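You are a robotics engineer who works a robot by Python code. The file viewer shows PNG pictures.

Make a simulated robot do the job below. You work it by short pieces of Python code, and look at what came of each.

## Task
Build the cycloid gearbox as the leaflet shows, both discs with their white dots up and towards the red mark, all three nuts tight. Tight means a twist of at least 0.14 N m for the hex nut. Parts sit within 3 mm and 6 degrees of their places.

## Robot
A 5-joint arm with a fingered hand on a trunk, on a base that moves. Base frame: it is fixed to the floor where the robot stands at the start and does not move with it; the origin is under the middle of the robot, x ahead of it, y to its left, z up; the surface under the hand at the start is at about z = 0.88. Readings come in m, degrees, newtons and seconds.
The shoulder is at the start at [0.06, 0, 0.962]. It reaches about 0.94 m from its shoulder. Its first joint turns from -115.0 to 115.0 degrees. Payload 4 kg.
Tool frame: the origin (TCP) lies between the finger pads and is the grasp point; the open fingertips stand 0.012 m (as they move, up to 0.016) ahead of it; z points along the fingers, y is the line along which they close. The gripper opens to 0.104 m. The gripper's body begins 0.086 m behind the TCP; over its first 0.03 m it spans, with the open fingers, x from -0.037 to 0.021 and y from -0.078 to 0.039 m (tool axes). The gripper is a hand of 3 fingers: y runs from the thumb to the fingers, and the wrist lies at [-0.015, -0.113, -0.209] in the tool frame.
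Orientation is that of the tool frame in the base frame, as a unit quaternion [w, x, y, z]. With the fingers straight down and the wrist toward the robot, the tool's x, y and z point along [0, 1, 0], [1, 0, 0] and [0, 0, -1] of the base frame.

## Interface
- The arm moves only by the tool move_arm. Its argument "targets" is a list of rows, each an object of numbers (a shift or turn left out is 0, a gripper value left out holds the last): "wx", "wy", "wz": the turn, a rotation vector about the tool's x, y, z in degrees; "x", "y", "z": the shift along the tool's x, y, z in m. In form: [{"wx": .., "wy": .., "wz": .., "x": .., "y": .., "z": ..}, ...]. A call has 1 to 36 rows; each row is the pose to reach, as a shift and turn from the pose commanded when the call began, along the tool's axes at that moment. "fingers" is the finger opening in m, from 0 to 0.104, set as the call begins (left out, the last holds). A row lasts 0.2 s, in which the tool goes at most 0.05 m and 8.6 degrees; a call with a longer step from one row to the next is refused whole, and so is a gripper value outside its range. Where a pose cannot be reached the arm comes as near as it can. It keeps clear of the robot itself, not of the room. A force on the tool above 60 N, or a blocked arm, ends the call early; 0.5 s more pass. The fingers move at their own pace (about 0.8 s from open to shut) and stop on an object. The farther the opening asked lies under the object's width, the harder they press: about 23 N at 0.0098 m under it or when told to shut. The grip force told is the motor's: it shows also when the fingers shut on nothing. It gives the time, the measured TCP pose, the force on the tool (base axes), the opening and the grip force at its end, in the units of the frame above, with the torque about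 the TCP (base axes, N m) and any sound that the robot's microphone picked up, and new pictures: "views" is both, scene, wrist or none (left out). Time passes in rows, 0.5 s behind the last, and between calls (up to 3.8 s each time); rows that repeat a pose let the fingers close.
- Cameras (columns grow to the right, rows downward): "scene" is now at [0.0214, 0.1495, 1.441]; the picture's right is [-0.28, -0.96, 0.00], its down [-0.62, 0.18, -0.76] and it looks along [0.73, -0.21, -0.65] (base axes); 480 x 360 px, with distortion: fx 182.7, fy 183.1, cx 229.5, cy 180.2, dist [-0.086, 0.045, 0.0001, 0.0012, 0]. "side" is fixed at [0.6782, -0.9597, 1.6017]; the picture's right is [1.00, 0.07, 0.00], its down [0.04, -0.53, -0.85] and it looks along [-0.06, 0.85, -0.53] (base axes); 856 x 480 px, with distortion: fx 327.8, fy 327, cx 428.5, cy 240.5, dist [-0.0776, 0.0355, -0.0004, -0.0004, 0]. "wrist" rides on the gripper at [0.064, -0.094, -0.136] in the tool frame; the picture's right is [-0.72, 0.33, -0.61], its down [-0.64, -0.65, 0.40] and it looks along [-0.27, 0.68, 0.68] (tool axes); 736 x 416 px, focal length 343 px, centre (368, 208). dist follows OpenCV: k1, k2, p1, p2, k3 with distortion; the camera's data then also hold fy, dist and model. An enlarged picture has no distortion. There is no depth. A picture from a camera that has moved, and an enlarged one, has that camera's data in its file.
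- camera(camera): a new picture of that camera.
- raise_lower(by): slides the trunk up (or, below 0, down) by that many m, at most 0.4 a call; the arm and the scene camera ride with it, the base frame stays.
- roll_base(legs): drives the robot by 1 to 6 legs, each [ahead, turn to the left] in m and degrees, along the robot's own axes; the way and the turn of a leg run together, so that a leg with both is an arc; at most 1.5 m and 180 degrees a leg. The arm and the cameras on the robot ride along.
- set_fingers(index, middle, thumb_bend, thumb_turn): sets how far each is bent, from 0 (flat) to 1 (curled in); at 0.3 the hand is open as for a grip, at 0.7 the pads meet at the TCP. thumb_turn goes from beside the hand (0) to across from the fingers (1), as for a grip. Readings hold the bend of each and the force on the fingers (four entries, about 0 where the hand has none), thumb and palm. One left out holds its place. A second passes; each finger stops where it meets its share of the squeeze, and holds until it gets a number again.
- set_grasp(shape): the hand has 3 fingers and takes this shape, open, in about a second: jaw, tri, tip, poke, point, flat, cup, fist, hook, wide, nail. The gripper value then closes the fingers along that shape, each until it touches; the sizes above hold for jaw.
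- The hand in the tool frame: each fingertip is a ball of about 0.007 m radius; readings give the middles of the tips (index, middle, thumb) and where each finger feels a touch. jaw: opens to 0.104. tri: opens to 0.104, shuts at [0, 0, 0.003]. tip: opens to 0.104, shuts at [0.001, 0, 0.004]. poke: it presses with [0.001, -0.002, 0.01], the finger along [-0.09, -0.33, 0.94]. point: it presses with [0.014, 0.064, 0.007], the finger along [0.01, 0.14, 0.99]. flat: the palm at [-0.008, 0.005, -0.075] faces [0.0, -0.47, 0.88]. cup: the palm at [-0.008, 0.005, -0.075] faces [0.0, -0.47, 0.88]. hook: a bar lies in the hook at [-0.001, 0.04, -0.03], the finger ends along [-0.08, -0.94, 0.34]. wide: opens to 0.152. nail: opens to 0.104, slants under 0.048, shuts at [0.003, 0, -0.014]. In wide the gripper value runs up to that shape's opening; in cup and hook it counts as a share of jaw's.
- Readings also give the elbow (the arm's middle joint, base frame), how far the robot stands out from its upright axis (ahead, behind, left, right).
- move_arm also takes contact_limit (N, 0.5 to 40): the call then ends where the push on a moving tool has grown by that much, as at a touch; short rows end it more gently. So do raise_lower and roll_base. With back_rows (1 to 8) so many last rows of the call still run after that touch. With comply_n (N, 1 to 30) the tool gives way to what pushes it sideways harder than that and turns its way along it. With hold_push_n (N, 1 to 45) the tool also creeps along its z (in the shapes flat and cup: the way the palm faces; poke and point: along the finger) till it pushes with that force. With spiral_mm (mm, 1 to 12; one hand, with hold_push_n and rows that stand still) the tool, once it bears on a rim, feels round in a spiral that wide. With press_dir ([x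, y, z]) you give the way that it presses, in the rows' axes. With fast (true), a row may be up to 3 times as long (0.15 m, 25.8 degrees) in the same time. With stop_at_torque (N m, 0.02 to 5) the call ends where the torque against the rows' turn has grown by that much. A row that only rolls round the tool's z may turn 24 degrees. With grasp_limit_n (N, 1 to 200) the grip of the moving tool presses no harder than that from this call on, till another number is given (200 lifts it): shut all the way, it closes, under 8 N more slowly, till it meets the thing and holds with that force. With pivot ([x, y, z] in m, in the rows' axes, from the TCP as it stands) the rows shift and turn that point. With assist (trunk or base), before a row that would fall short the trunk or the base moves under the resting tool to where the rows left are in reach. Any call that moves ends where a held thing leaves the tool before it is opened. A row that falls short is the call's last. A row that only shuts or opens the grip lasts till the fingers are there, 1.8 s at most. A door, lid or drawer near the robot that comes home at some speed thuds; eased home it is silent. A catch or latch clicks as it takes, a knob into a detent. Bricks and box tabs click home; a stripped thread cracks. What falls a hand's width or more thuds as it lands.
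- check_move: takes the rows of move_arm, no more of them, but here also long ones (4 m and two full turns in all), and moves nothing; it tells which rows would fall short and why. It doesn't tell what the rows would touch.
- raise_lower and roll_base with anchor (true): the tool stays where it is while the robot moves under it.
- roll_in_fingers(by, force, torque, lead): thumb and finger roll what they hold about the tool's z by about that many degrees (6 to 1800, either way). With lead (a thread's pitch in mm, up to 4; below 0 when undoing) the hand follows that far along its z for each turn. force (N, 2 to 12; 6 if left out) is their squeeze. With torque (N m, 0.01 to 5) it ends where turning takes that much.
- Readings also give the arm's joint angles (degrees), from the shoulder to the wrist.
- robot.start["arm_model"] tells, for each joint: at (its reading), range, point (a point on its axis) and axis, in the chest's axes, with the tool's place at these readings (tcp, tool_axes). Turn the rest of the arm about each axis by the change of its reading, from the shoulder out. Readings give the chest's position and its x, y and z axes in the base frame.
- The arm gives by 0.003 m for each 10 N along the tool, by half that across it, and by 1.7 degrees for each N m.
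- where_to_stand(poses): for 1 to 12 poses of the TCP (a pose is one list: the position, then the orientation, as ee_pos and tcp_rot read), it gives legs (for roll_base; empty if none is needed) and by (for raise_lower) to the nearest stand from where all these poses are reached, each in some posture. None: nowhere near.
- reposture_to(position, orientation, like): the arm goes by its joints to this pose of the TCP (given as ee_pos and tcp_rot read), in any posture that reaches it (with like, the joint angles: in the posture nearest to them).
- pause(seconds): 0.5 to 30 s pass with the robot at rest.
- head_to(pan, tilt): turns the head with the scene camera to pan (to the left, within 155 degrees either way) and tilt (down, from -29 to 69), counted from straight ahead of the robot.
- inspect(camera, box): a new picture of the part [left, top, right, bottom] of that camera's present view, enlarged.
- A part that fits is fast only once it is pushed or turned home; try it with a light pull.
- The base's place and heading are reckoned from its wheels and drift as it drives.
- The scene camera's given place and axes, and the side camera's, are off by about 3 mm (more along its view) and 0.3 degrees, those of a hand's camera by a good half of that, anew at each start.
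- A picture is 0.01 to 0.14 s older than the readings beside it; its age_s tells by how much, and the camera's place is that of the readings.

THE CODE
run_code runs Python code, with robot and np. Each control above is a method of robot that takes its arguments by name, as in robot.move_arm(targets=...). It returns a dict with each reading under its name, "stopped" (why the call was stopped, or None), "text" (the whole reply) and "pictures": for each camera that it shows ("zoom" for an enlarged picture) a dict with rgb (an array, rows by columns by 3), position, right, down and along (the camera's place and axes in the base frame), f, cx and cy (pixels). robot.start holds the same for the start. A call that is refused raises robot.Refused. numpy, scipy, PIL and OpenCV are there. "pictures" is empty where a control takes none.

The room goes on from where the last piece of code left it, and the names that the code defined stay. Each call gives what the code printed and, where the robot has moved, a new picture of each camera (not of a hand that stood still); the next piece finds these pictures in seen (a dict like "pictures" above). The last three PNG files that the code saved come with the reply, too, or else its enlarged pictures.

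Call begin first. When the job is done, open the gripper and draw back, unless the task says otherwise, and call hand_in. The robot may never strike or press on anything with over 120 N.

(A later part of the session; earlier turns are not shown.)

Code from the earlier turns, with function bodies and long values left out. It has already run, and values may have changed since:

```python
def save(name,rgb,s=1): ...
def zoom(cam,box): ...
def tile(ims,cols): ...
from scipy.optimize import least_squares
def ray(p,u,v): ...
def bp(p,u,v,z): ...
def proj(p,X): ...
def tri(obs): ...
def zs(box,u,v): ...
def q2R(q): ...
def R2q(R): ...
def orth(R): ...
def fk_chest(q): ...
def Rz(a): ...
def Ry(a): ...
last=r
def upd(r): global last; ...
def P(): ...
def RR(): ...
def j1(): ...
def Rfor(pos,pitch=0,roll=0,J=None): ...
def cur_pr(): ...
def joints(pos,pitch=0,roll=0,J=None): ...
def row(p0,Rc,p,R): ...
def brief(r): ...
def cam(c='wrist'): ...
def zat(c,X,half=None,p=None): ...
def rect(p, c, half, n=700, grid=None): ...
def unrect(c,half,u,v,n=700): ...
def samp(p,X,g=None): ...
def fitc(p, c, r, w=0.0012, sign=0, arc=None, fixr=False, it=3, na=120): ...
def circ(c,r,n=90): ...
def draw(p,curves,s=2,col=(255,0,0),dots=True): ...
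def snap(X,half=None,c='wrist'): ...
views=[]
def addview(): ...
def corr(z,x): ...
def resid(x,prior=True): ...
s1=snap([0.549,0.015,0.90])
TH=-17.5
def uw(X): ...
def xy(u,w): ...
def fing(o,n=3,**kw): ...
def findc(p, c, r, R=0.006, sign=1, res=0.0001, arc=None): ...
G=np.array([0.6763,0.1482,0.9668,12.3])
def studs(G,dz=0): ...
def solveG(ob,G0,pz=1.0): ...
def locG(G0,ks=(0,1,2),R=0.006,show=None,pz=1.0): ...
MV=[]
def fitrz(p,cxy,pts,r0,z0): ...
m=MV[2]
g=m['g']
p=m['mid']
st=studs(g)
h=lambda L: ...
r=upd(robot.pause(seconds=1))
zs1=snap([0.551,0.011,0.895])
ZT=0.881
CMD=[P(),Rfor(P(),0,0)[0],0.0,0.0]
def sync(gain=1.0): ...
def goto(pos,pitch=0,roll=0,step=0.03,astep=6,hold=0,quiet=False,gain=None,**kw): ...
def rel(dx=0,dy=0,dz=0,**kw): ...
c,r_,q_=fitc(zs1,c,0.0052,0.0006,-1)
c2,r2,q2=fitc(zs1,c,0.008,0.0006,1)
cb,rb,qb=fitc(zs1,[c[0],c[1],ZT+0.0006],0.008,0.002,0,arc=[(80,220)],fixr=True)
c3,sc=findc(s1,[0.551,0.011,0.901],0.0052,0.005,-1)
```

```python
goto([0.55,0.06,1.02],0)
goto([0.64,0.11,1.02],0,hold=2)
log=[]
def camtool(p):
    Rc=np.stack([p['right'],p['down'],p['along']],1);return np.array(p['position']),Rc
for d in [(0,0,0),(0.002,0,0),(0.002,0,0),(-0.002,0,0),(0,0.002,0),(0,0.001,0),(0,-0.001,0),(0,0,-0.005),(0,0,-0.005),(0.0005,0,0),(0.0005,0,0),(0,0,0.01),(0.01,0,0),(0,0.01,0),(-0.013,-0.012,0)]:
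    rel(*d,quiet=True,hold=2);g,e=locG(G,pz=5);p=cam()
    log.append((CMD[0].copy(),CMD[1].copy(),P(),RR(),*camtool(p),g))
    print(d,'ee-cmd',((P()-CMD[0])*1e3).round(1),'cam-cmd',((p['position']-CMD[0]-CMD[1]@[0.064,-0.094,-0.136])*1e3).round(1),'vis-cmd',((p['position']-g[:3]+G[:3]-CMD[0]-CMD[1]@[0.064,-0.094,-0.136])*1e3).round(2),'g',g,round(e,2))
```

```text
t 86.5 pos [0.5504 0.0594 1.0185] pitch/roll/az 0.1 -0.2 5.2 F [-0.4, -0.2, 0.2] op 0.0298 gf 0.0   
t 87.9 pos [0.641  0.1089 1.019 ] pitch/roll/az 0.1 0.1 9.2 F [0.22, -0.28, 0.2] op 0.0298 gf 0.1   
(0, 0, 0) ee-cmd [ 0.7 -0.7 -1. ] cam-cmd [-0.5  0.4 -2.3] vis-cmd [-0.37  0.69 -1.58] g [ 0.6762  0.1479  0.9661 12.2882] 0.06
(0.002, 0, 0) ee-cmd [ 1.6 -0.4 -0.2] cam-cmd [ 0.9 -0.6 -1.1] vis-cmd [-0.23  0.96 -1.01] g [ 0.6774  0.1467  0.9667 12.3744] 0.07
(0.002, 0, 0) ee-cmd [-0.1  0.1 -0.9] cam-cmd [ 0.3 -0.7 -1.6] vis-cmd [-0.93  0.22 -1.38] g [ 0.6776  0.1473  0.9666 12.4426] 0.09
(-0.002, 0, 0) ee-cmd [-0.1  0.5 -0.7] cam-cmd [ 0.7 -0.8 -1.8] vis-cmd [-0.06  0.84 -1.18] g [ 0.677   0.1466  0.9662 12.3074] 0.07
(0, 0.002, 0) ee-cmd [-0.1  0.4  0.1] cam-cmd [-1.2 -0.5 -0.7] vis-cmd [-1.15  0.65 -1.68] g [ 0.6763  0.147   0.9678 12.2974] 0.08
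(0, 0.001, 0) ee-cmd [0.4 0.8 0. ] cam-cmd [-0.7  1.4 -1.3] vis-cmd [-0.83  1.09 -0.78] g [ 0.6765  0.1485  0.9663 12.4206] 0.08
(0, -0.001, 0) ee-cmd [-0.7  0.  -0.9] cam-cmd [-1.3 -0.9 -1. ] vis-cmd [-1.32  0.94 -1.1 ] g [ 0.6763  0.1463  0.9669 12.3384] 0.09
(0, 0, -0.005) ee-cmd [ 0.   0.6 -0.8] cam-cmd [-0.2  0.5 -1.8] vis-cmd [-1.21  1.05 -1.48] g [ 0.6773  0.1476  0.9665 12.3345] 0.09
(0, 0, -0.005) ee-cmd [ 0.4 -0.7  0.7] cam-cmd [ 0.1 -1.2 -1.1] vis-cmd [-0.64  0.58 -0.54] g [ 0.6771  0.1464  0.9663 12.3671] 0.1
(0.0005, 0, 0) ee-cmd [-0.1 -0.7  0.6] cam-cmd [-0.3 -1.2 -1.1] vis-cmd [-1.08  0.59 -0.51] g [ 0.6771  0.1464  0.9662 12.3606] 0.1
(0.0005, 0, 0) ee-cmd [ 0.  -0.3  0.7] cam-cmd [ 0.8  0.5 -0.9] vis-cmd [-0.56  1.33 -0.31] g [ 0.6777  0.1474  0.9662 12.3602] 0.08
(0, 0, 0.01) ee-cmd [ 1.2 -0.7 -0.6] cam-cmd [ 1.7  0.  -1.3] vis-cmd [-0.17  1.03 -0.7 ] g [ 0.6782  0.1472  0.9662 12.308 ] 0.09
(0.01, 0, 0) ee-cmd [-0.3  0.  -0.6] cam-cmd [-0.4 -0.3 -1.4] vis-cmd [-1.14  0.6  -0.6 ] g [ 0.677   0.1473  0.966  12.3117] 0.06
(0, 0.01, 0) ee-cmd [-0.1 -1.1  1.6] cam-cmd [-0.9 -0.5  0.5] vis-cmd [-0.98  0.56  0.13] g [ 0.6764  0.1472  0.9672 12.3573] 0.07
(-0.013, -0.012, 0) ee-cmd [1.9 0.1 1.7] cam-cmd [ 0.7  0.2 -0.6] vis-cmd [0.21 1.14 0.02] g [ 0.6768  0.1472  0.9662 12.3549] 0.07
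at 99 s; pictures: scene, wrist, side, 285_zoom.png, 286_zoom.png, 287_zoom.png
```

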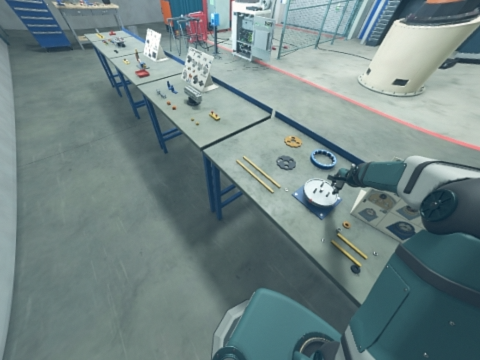

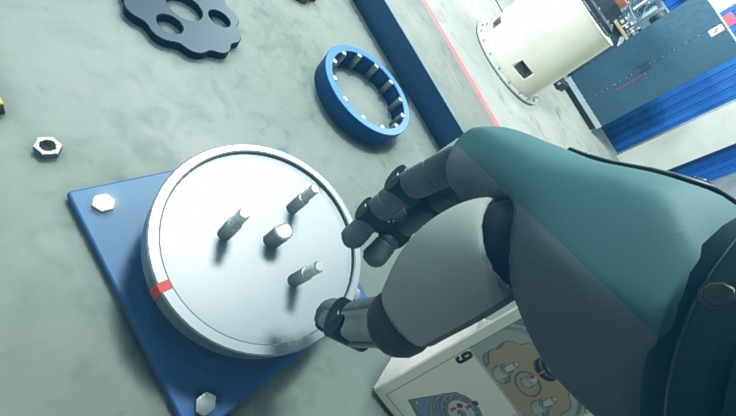

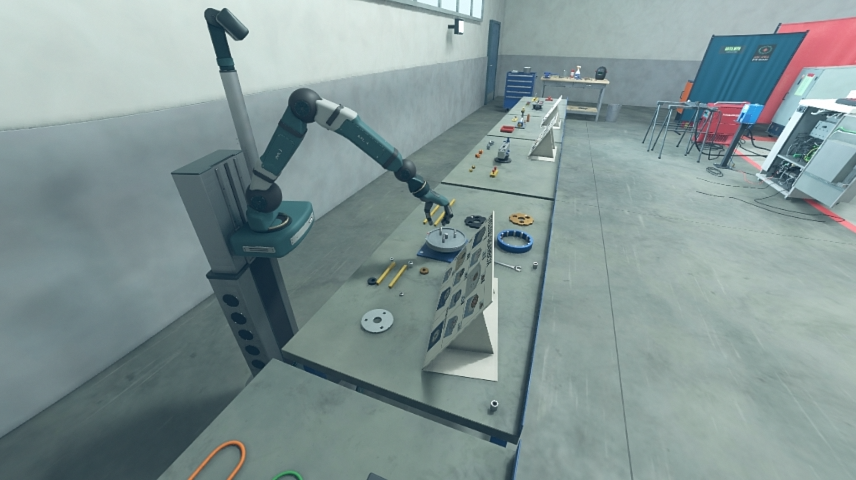

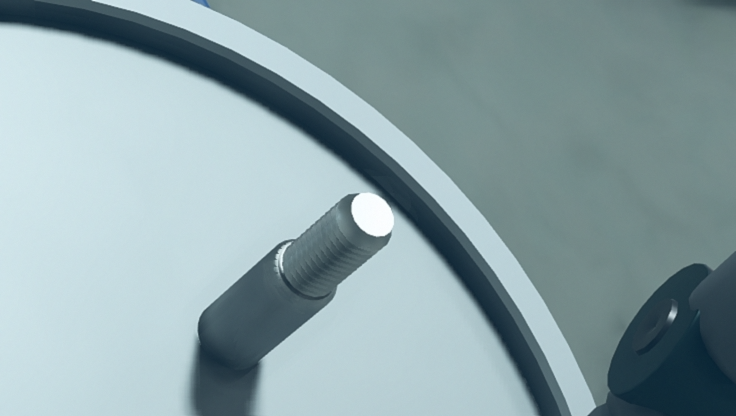

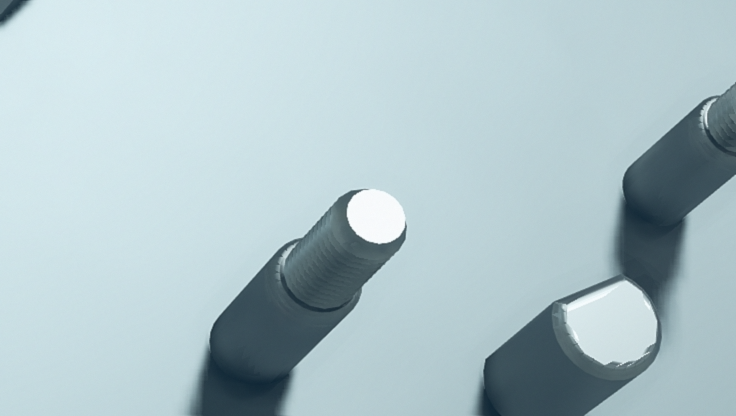

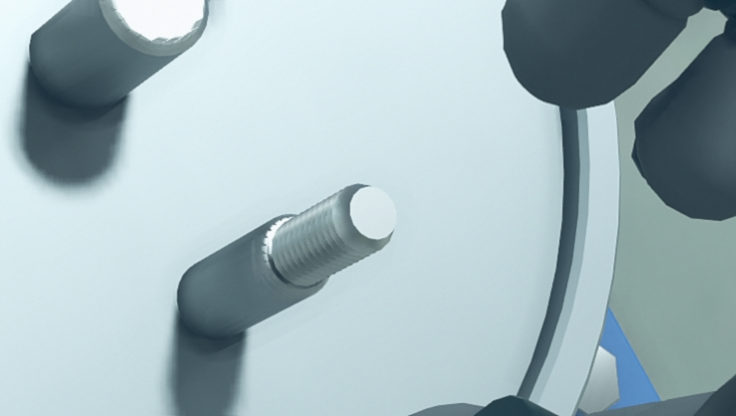

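```python
ts=[l[3].T@(l[4]-l[2]) for l in log]+[v[0]['tR'].T@(v[0]['position']-v[0]['tp']) for v in views]
Rs=[l[3].T@l[5] for l in log]+[v[0]['tR'].T@camtool(v[0])[1] for v in views]
TC=np.mean(ts,0);RC=orth(np.mean(Rs,0));print(TC,np.std(ts,0),RC.T)
def fix(p):
    # same picture, with the camera pose taken from the tracked tool pose
    q=dict(p);q['position']=CMD[0]+CMD[1]@TC;q['right'],q['down'],q['along']=(CMD[1]@RC).T;q['cp']=CMD[0].copy();q['cR']=CMD[1].copy();return q
W0=None
def wz(X,half=None):
    # enlarged wrist picture around X, posed by the tracked tool pose
    p=fix(dict(f=343.1,cx=368.,cy=208.,rgb=np.zeros((416,736,3),np.uint8)))
    return fix(zat('wrist',np.array(X,float),half,p))
def wf(): return fix(cam())
def totool(X): return CMD[1].T@(np.array(X)-CMD[0])
def locG(G0,ks=(0,1,2),R=0.006,show=None,pz=5.0):
    ob=[];ims=[]
    for k in ks:
        x=studs(G0)[k];z=wz(x);c,sc=findc(z,x,0.003,R);c,r_,q_=fitc(z,c,0.003,0.0004,1)
        if q_>0.5 and abs(r_-0.003)<0.00015: ob.append((k,z,proj(z,c)[0]))
        else: print('stud',k,'poor',q_,r_)
        ims.append(draw(z,[circ(c,r_,30)],1))
    if show: save(show,tile(ims,2))
    return solveG(ob,G0,pz if len(ob)>2 else 0.5)
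def loc_sleeve(X,R=0.006):
    z=wz(X);c,sc=findc(z,X,0.0054,R,-1);c,r_,q_=fitc(z,c,0.0054,0.0005,-1);return c,r_,q_,z
print(locG(G))
goto([0.57,0.03,1.02],0)
for pos,pi in [([0.57,-0.04,1.0],-22),([0.535,0.0,0.96],0),([0.550,0.012,0.945],0)]:
    goto(pos,pi,hold=2);c,r_,q_,z=loc_sleeve([0.55,0.012,0.901]);print(c,r_,q_)
save('a.png',draw(z,[circ(c,r_)],1))
```

```text
[ 0.0639 -0.0938 -0.1354] [0.0009 0.0007 0.0008] [[-0.7192  0.3266 -0.6133]
 [-0.6408 -0.6529  0.4038]
 [-0.2685  0.6835  0.6788]]
(array([ 0.6761,  0.1473,  0.9658, 12.2589]), np.float64(0.06702869117442148))
t 99.8 pos [0.5704 0.0315 1.0209] pitch/roll/az 0.3 0.1 1.8 F [0.3, -0.9, -0.4] op 0.0298 gf 0.2   
t 101.5 pos [ 0.5711 -0.0394  0.9995] pitch/roll/az -22.3 -0.2 -6.1 F [0.02, 0.11, 0.45] op 0.0298 gf 0.1   
[0.5506 0.0127 0.901 ] 0.005317221532339846 1.0
t 103.0 pos [0.5345 0.0002 0.9593] pitch/roll/az -0.0 0.2 -1.7 F [0.3, 0.36, 0.24] op 0.0298 gf 0.1   
[0.5491 0.0137 0.901 ] 0.005464634277790656 0.675
t 103.9 pos [0.5516 0.0108 0.9453] pitch/roll/az -0.0 -0.0 -0.5 F [0.07, 0.1, -0.38] op 0.0298 gf 0.1   
[0.5486 0.0134 0.901 ] 0.005444944352608442 0.725
at 104 s; pictures: scene, wrist, side, a.png
```

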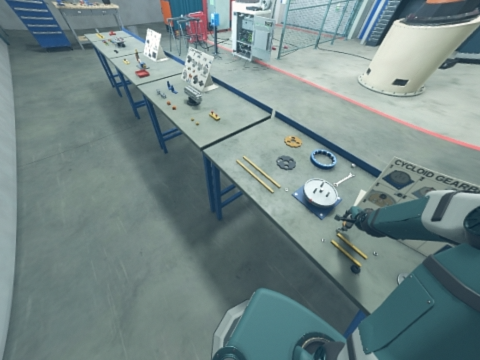

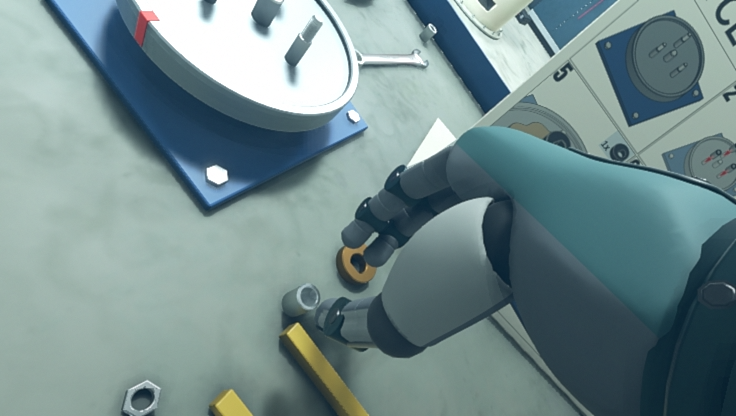

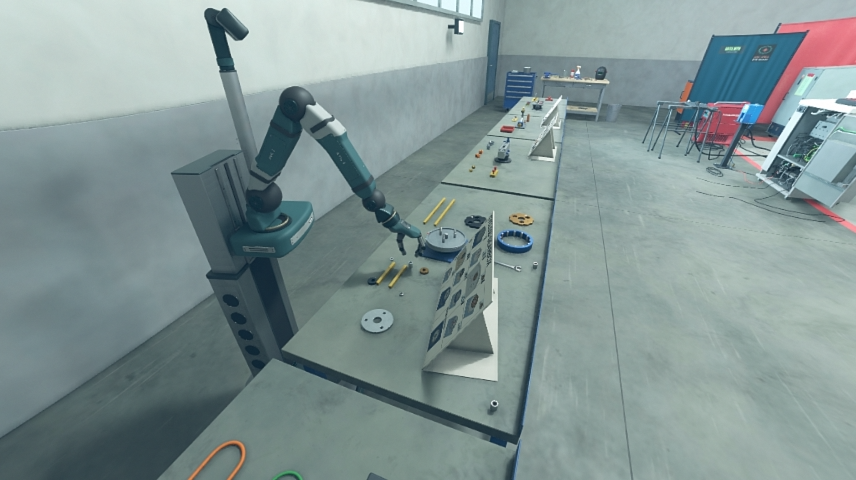

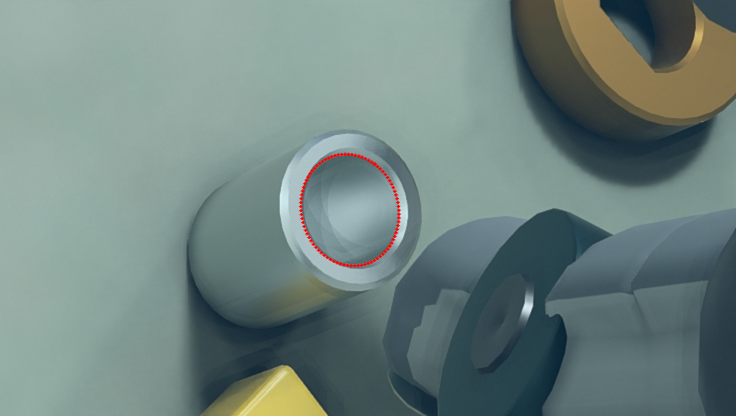

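```python
goto([0.50,0.05,1.10],0)
zr=zoom('side',[150,130,400,380]);save('a.png',zr['rgb'],1.7)
r=upd(robot.head_to(pan=-90,tilt=69));sC=r['pictures']['scene'];save('b.png',sC['rgb'],2)
print({a:b for a,b in sC.items() if a!='rgb'})
```

```text
t 105.7 pos [0.5018 0.0474 1.0998] pitch/roll/az -0.2 -0.5 4.2 F [-0.3, 0.6, 1.2] op 0.0298 gf 0.0   
{'position': array([-0.06  ,  0.1171,  1.6029]), 'right': array([-1.    ,  0.0001,  0.    ]), 'down': array([ 0.0001,  0.9319, -0.3627]), 'along': array([ 0.    , -0.3627, -0.9319]), 'f': 182.7, 'cx': 229.5, 'cy': 180.2, 'fy': 183.1, 'dist': array([-0.086 ,  0.045 ,  0.0001,  0.0012,  0.    ]), 'model': 'radial', 'age_s': 0.039}
at 108 s; pictures: scene, wrist, side, a.png, b.png
```

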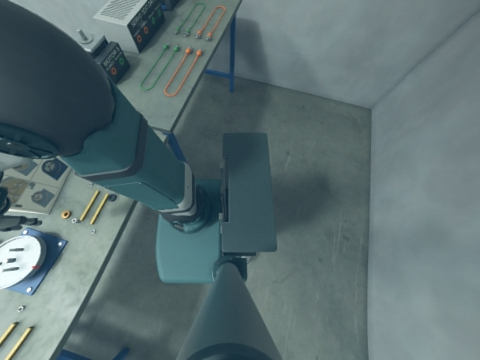

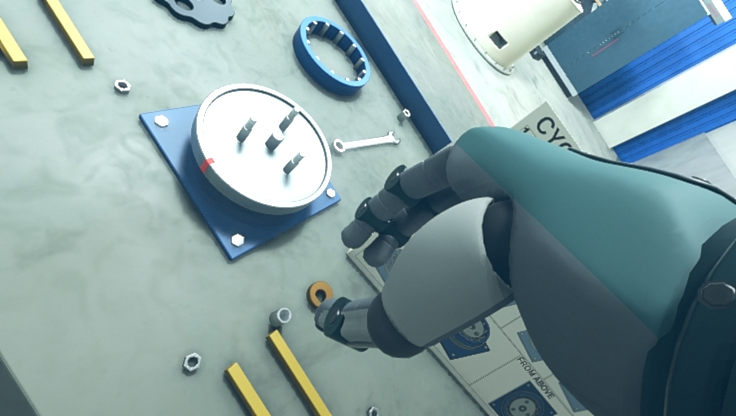

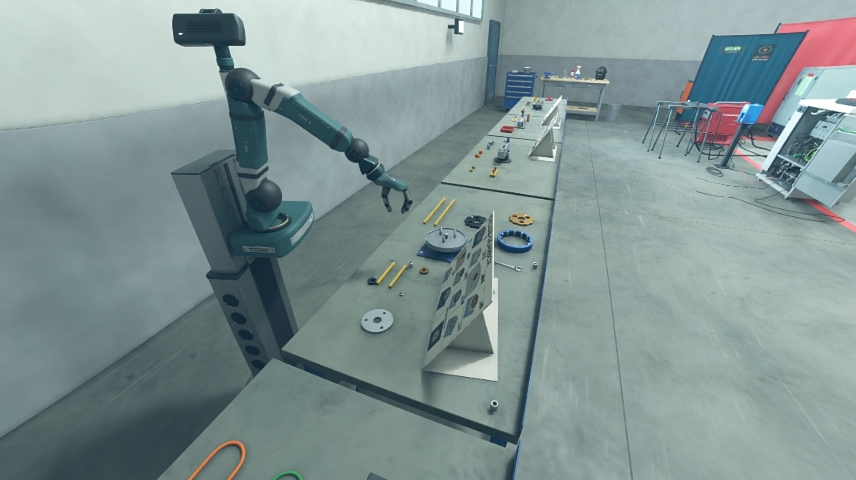

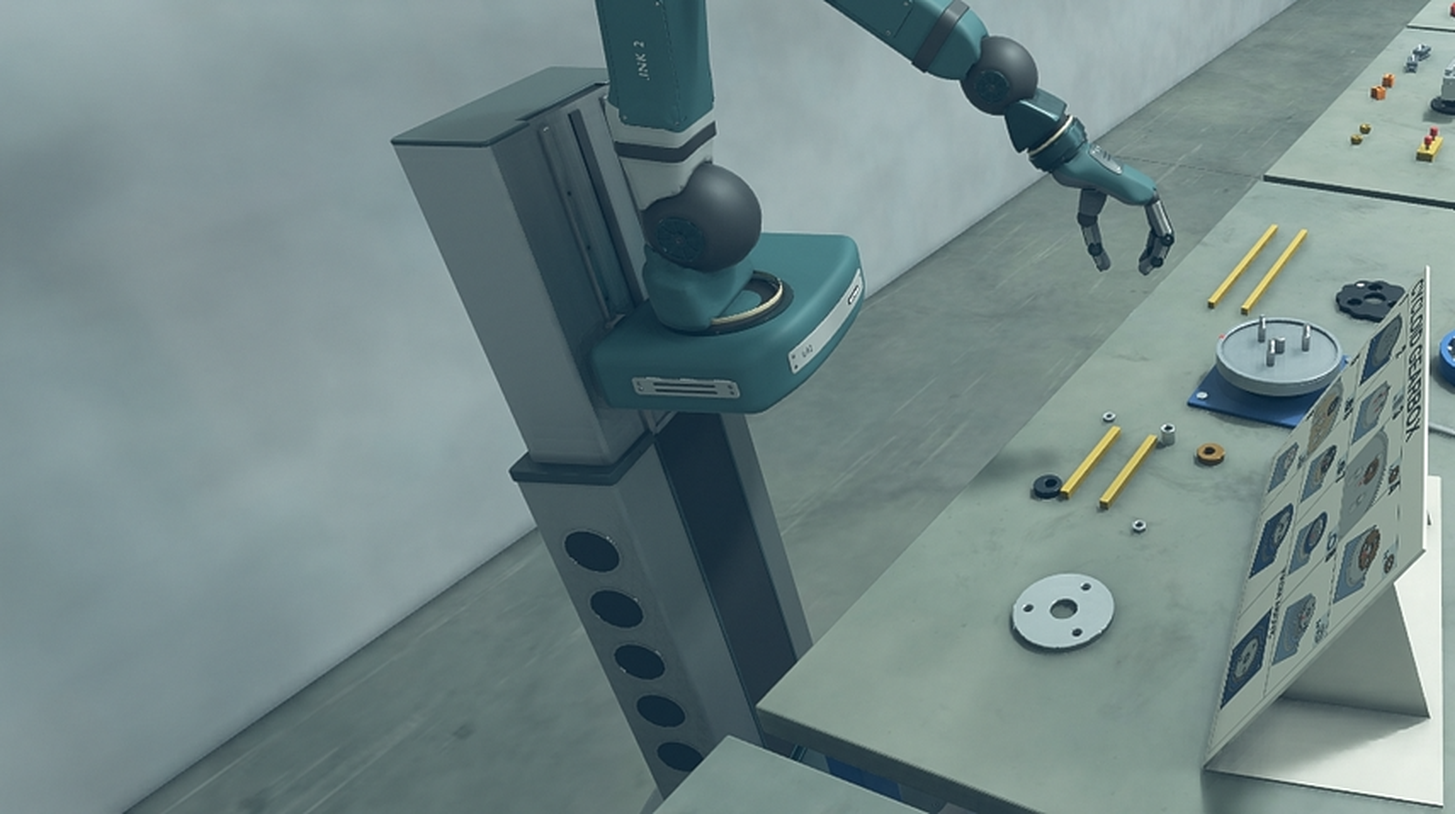

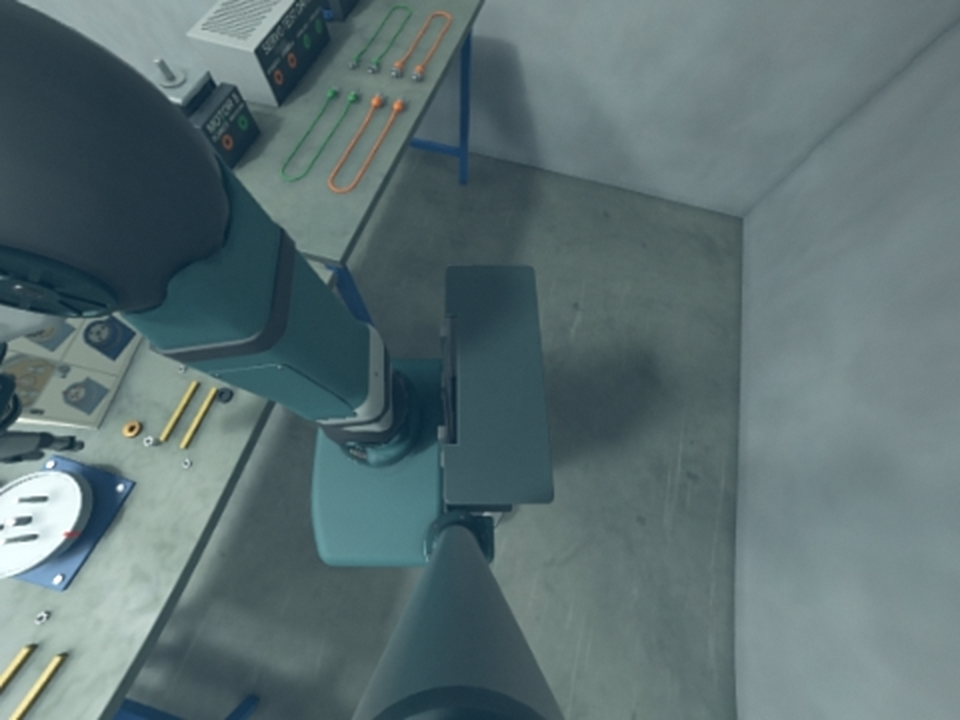

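```python
def aty(p,u,v,y):
    d=ray(p,u,v);o=np.array(p['position']);return o+d*(y-o[1])/d[1]
print('col top',tri([(zr,391/1.7,143/1.7),(sC,533/2,267/2)]),tri([(zr,490/1.7,146/1.7),(sC,447/2,267/2)]))
print('shelf top FL',tri([(zr,853/1.7,237/1.7),(sC,322/2,560/2)]))
print('shelf bottom FR',aty(zr,755/1.7,413/1.7,-0.17),'lower col',aty(zr,511/1.7,472/1.7,-0.14),aty(zr,618/1.7,477/1.7,-0.14))
print('wall',uw(bp(sC,743/2,217/2,0)),uw(bp(sC,735/2,600/2,0)))
print('leg',uw(bp(sC,345/2,270/2,.84)),uw(bp(sC,365/2,315/2,.4)))
def basepose():
    c=np.array(last['chest position']);a=np.array(last['chest axes'])[0];return c[:2],np.degrees(np.arctan2(a[1],a[0]))
def wrap(a): return (a+180)%360-180
def roll(legs,**kw):
    c0,h0=basepose();r=upd(robot.roll_base(legs=[[float(a),float(b)] for a,b in legs],**kw));sync()
    c,h=basepose();print('base uw',uw(c),'head rel',round(h-TH,1),'odo',r['robot x, y, heading'],r['stopped'] or '', r.get('sound',''));return r
def drive(u,w,hrel,back=None,**kw):
    c,h=basepose();d=xy(u,w)-c;L=np.linalg.norm(d);a=np.degrees(np.arctan2(d[1],d[0]));legs=[]
    if L>0.004:
        if back is None: back=abs(wrap(a-TH))>90
        if back: a+=180;L=-L
        legs+=[[0,wrap(a-h)],[L,0]];h=a
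    legs+=[[0,wrap(hrel+TH-h)]];legs=[l for l in legs if abs(l[0])>0.002 or abs(l[1])>0.2];print(np.round(legs,3).tolist())
    return roll(legs,**kw)
upd(robot.head_to(pan=0,tilt=50))
goto([0.40,0.0,1.20],0)
```

```text
col top (array([-0.1401, -0.1175,  1.2777]), [0.0011541836998214836, 0.001154183699821301]) (array([-0.0474, -0.1168,  1.2773]), [0.00032304634383108086, 0.0003230463438311318])
shelf top FL (array([0.1271, 0.1946, 1.0488]), [0.002254647424295256, 0.0022546474242951557])
shelf bottom FR [ 0.1633 -0.17    1.0292] lower col [-0.1508 -0.14    0.9159] [-0.0308 -0.14    0.9156]
wall [-1.21   -1.8494] [-1.2204  0.1249]
leg [ 0.3439 -0.3356] [ 0.4385 -0.4206]
t 111.4 pos [0.4401 0.0177 1.1623] pitch/roll/az -0.2 -0.4 0.5 F [0.3, 0.7, -0.6] op 0.0298 gf 0.1
at 111 s; pictures: scene, wrist, side
```

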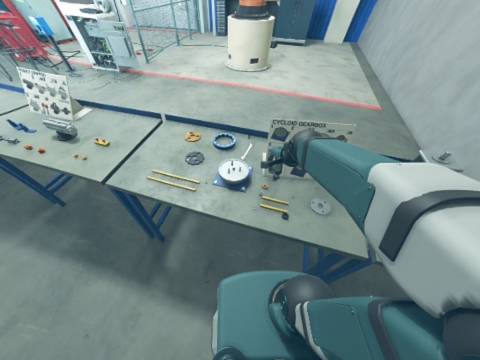

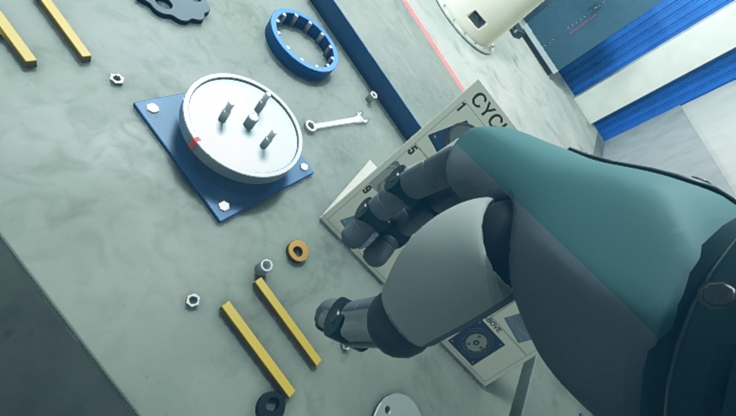

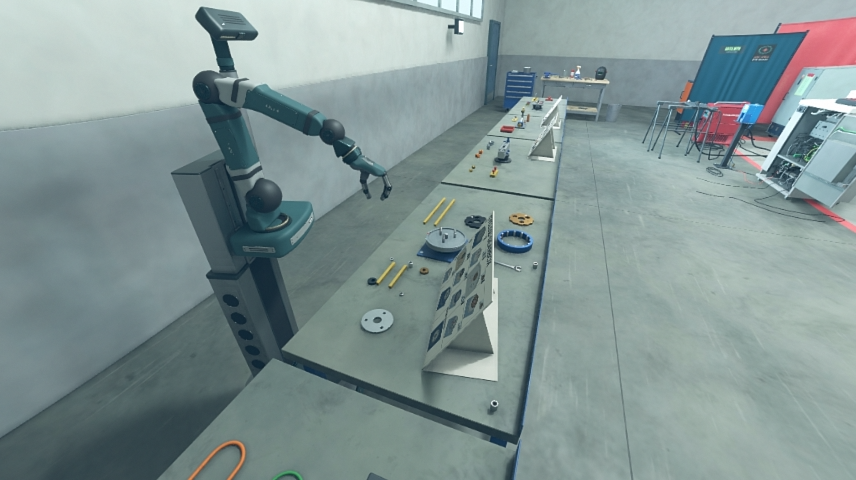

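```python
print(last['text'].split('\n')[-3:], [k for k in last.keys()])
sync()
_goto=goto
def goto(pos,pitch=0,roll=0,**kw):
    q=joints(pos,pitch,roll)
    if q is None or q[1]<-17 or q[2]>146 or q[2]<14 or abs(q[3])>114: raise Exception('out of reach %s %s'%(pos,q))
    r=_goto(pos,pitch,roll,**kw)
    if not r['stopped'] and ('short' in r['text'] or np.linalg.norm(P()-CMD[0])>0.006):
        print('!! short:',r['text'].split('\n')[-2:]);sync()
    return r
goto([0.50,0.02,1.20],0)
r=drive(0.12,0.33,0)
print(r['text'])
```

```text
['chest position: [0.0004, -0.0001, 1.1594]', 'chest axes: [[1.0, 0.0, -0.0004], [0.0, 1.0, -0.0001], [0.0004, 0.0001, 1.0]]', 'head pan, tilt: [0.1, 49.9]'] ['stopped', 'text', 'clock', 'ee_pos', 'tcp_rot', 'wrist_force', 'torque', 'opening', 'grasp_force', 'shape', 'bend', 'finger forces', 'fingertips', 'joint angles', 'elbow', 'out of reach, approached as far as the arm can', "joints allow a turn about the tool's z of", 'trunk travel left (down, up)', 'robot x, y, heading', 'stands out', 'chest position', 'chest axes', 'head pan, tilt', 'pictures']
t 112.4 pos [0.5004 0.0196 1.2004] pitch/roll/az 0.1 0.4 0.6 F [0.1, 0.0, 0.2] op 0.0298 gf 0.1   
[[0.0, 52.527], [0.351, 0.0], [0.0, -70.027]]
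base uw [0.1157 0.3255] head rel -2.3 odo [0.2061, 0.2746, -19.7]  
clock: 120.1
ee_pos: [0.685, 0.1249, 1.198]
tcp_rot: [-0.001, 0.816, 0.578, 0.002]
wrist_force: [-0.2, 0.3, 0.3]
torque: [0.04, 0.01, -0.03]
opening: 0.0298
grasp_force: 0.0
shape: tri
bend: [0.58, 0.58, 0.59, 1.0]
finger forces: [0.1, 0.1, 0.1, 0.1, 0.1, 0.0]
fingertips: [[0.0078, 0.0224, 0.0042], [-0.0088, 0.0225, 0.0039], [0.0002, -0.0232, 0.0024]]
joint angles: [-0.7, -9.4, 0.0, 120.4, 0.0, 32.0, 0.4]
elbow: [0.2481, 0.2614, 1.5001]
trunk travel left (down, up): [-0.672, 0.318]
robot x, y, heading: [0.2061, 0.2746, -19.7]
stands out: [0.559, 0.286, 0.326, 0.326]
chest position: [0.2082, 0.2757, 1.1598]
chest axes: [[0.941, -0.3384, 0.0], [0.3384, 0.941, -0.0002], [0.0, 0.0002, 1.0]]
head pan, tilt: [0.1, 49.9]
at 120 s; pictures: scene, wrist, side
```

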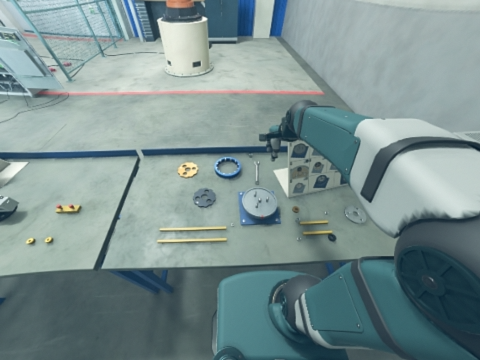

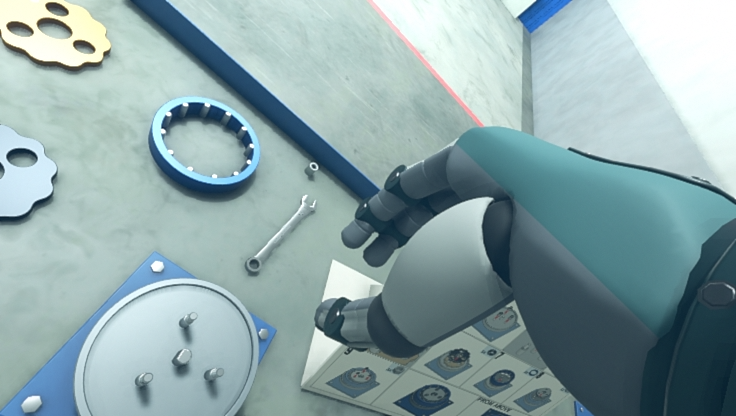

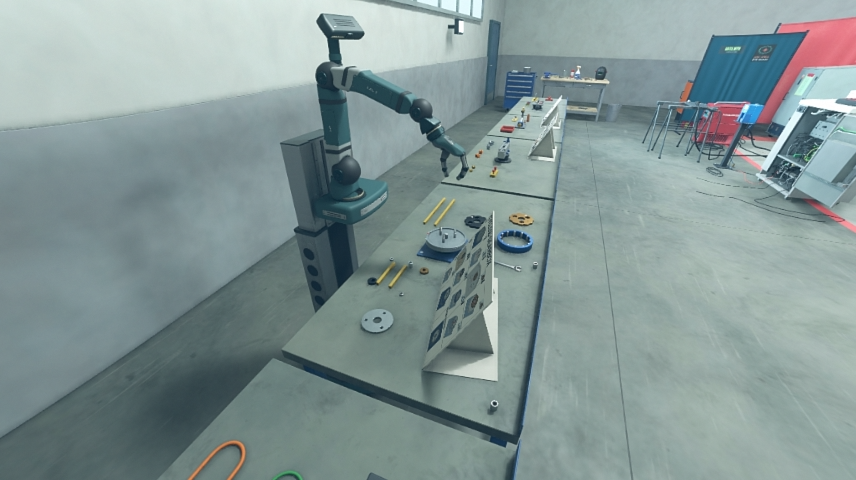

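```python
def goto(pos,pitch=0,roll=0,**kw):
    q=joints(pos,pitch,roll)
    if q is None or q[1]<-17 or q[2]>146 or q[2]<14 or abs(q[3])>114: raise Exception('out of reach %s %s'%(pos,q))
    r=_goto(pos,pitch,roll,**kw)
    if not r['stopped'] and ('out of reach' in r['text'] or np.linalg.norm(P()-CMD[0])>0.006):
        print('!! short:',[l for l in r['text'].split('\n') if 'reach' in l],P()-CMD[0]);sync()
    return r
GM=np.array([0.6765,0.1473,0.9663,12.33])
def M(X):
    X=np.array(X,float);return Rz(G[3]-GM[3])@(X-GM[:3])+np.r_[G[:2],GM[2]]
def unM(X):
    X=np.array(X,float);return Rz(GM[3]-G[3])@(X-np.r_[G[:2],GM[2]])+GM[:3]
def viewpos(X,h=0.06,back=0.03,right=0.03):
    R,az=Rfor(X);return np.array(X)-back*R[:,1]-right*R[:,0]+[0,0,h]
goto(viewpos(G[:3]),0,hold=2)
g,e=locG(G,R=0.012,show='a.png');print(g,e);G=g
s1p=M([0.550,0.0127,0.900]);print(s1p,joints(s1p),joints(G[:3]))
goto(s1p+[0,0,0.12],0)
goto(s1p+[0,0,0.045],0,hold=2,fingers=0.032);c,r_,q_,z=loc_sleeve(s1p);print(c,r_,q_)
save('b.png',draw(z,[circ(c,r_)],1))
```

```text
t 121.9 pos [0.6371 0.1269 1.0273] pitch/roll/az -0.0 -0.3 -21.3 F [-0.36, -0.35, 0.17] op 0.0298 gf 0.2   
stud 2 poor 0.3416666666666667 0.0027100510817991055
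[ 0.6705  0.1425  0.9662 12.1845] 0.013157097929068518
[0.5437 0.0082 0.9   ] [-43.8448  23.9067 147.9614 -28.8682   0.    ] [-17.5774  14.4339 140.0203 -11.4542   0.    ]
Traceback (most recent call last):
  File "code23", line 19, in <module>
    goto(s1p+[0,0,0.12],0)
    ~~~~^^^^^^^^^^^^^^^^^^
  File "code23", line 4, in goto
    if q is None or q[1]<-17 or q[2]>146 or q[2]<14 or abs(q[3])>114: raise Exception('out of reach %s %s'%(pos,q))
                                                                      ^^^^^^^^^^^^^^^^^^^^^^^^^^^^^^^^^^^^^^^^^^^^^
Exception: out of reach [0.5437 0.0082 1.02  ] [-43.8448  -1.7237 147.2062  -2.4824   0.    ]
at 122 s; pictures: scene, wrist, side, a.png
```

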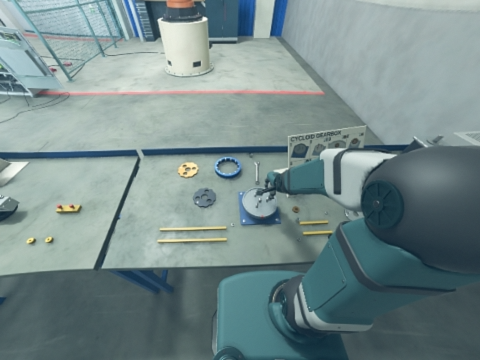

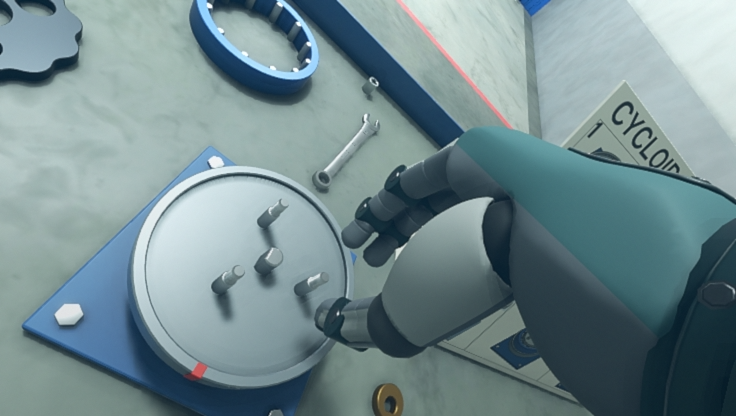

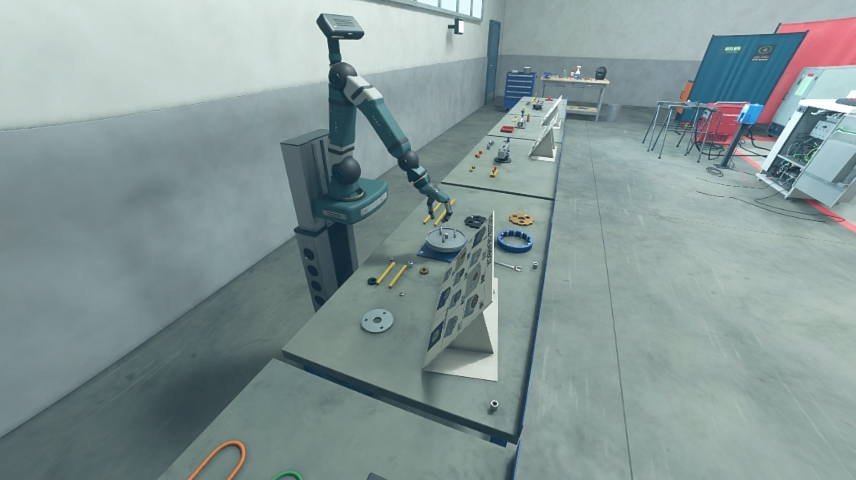

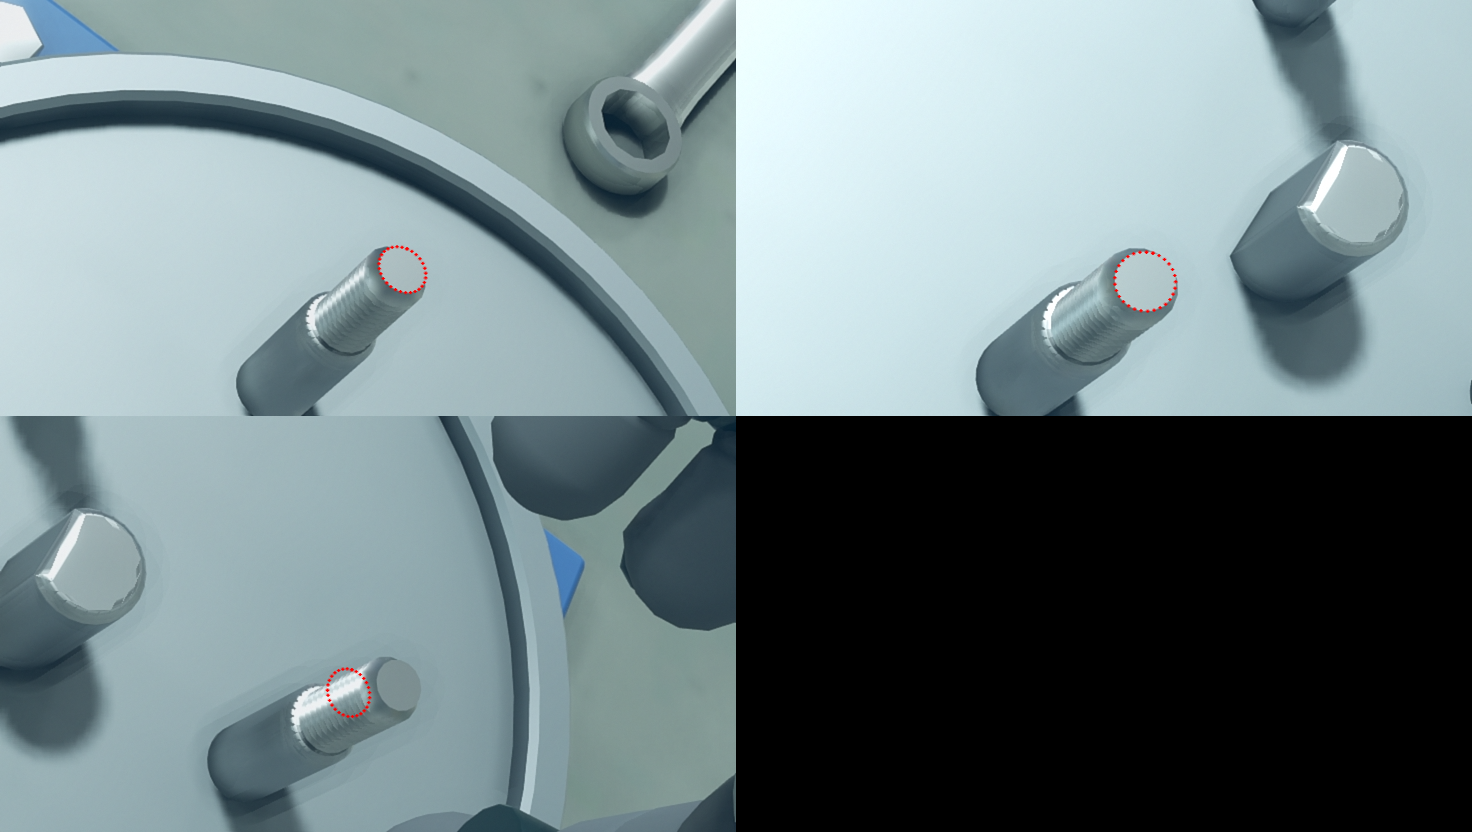

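```python
def findc2(p,c,r,R,arc=None):
    best=None
    for sg in (1,0,-1):
        c1,sc=findc(p,c,r,R,sg,arc=arc)
        try: o=fitc(p,c1,r,0.0004,sg,arc=arc)
        except Exception: continue
        q=o[2]-3*abs(o[1]-r)*1e3*0.3
        if best is None or q>best[0]: best=(q,o)
    return best[1]
def locG(G0,ks=(0,1,2),R=0.004,show=None,pz=5.0):
    ob=[];ims=[]
    for k in ks:
        x=studs(G0)[k];z=wz(x);c,r_,q_=findc2(z,x,0.003,R)
        if q_>0.6 and abs(r_-0.003)<0.00012: ob.append((k,z,proj(z,c)[0]))
        else: print('stud',k,'poor',q_,r_)
        ims.append(draw(z,[circ(c,r_,30)],1))
    if show: save(show,tile(ims,2))
    return solveG(ob,G0,pz if len(ob)>2 else 0.5)
g,e=locG(G);print(g,e);G=g
s2p=M([1.011,0.041,0.900]);rp=M([.969,.207,0.903]);odp=M([1.024,.417,0.889]);bdp=M([.812,.375,0.889])
print(joints(s2p),joints(rp),joints(odp),joints(bdp))
goto(bdp+[0.0,-0.06,0.16],-20,hold=2);zbd=wz(bdp,140)
goto(rp+[-0.06,-0.02,0.15],-10,hold=2);zrg=wz(rp,160)
goto(s2p+[-0.03,0.0,0.10],0,hold=2);zs2=wz(s2p,120)
save('a.png',np.hstack([rect(zbd,bdp,0.07,700,0.01),rect(zrg,rp,0.085,700,0.01)]));save('b.png',zs2['rgb'],2)
```

```text
[ 0.6707  0.1424  0.9658 12.1894] 0.030577459863693156
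[-17.6676  68.8082  50.0604  24.1314   0.    ] [-5.6395 55.093  77.2452 10.6619  0.    ] [10.5688 69.4702 50.6565 22.8734  0.    ] [ 10.3751  39.7262 113.2106  -9.9368   0.    ]
t 124.8 pos [0.8094 0.3119 1.0522] pitch/roll/az -20.1 0.3 4.4 F [0.3, 0.38, -0.06] op 0.0298 gf 0.0   
t 126.9 pos [0.904  0.1826 1.0535] pitch/roll/az -9.8 0.2 -7.8 F [0.24, -0.06, -0.08] op 0.0298 gf 0.0   
t 128.5 pos [0.9759 0.0356 0.9988] pitch/roll/az 0.2 0.1 -18.3 F [0.13, -0.54, 0.04] op 0.0298 gf 0.0
at 129 s; pictures: scene, wrist, side, a.png, b.png
```

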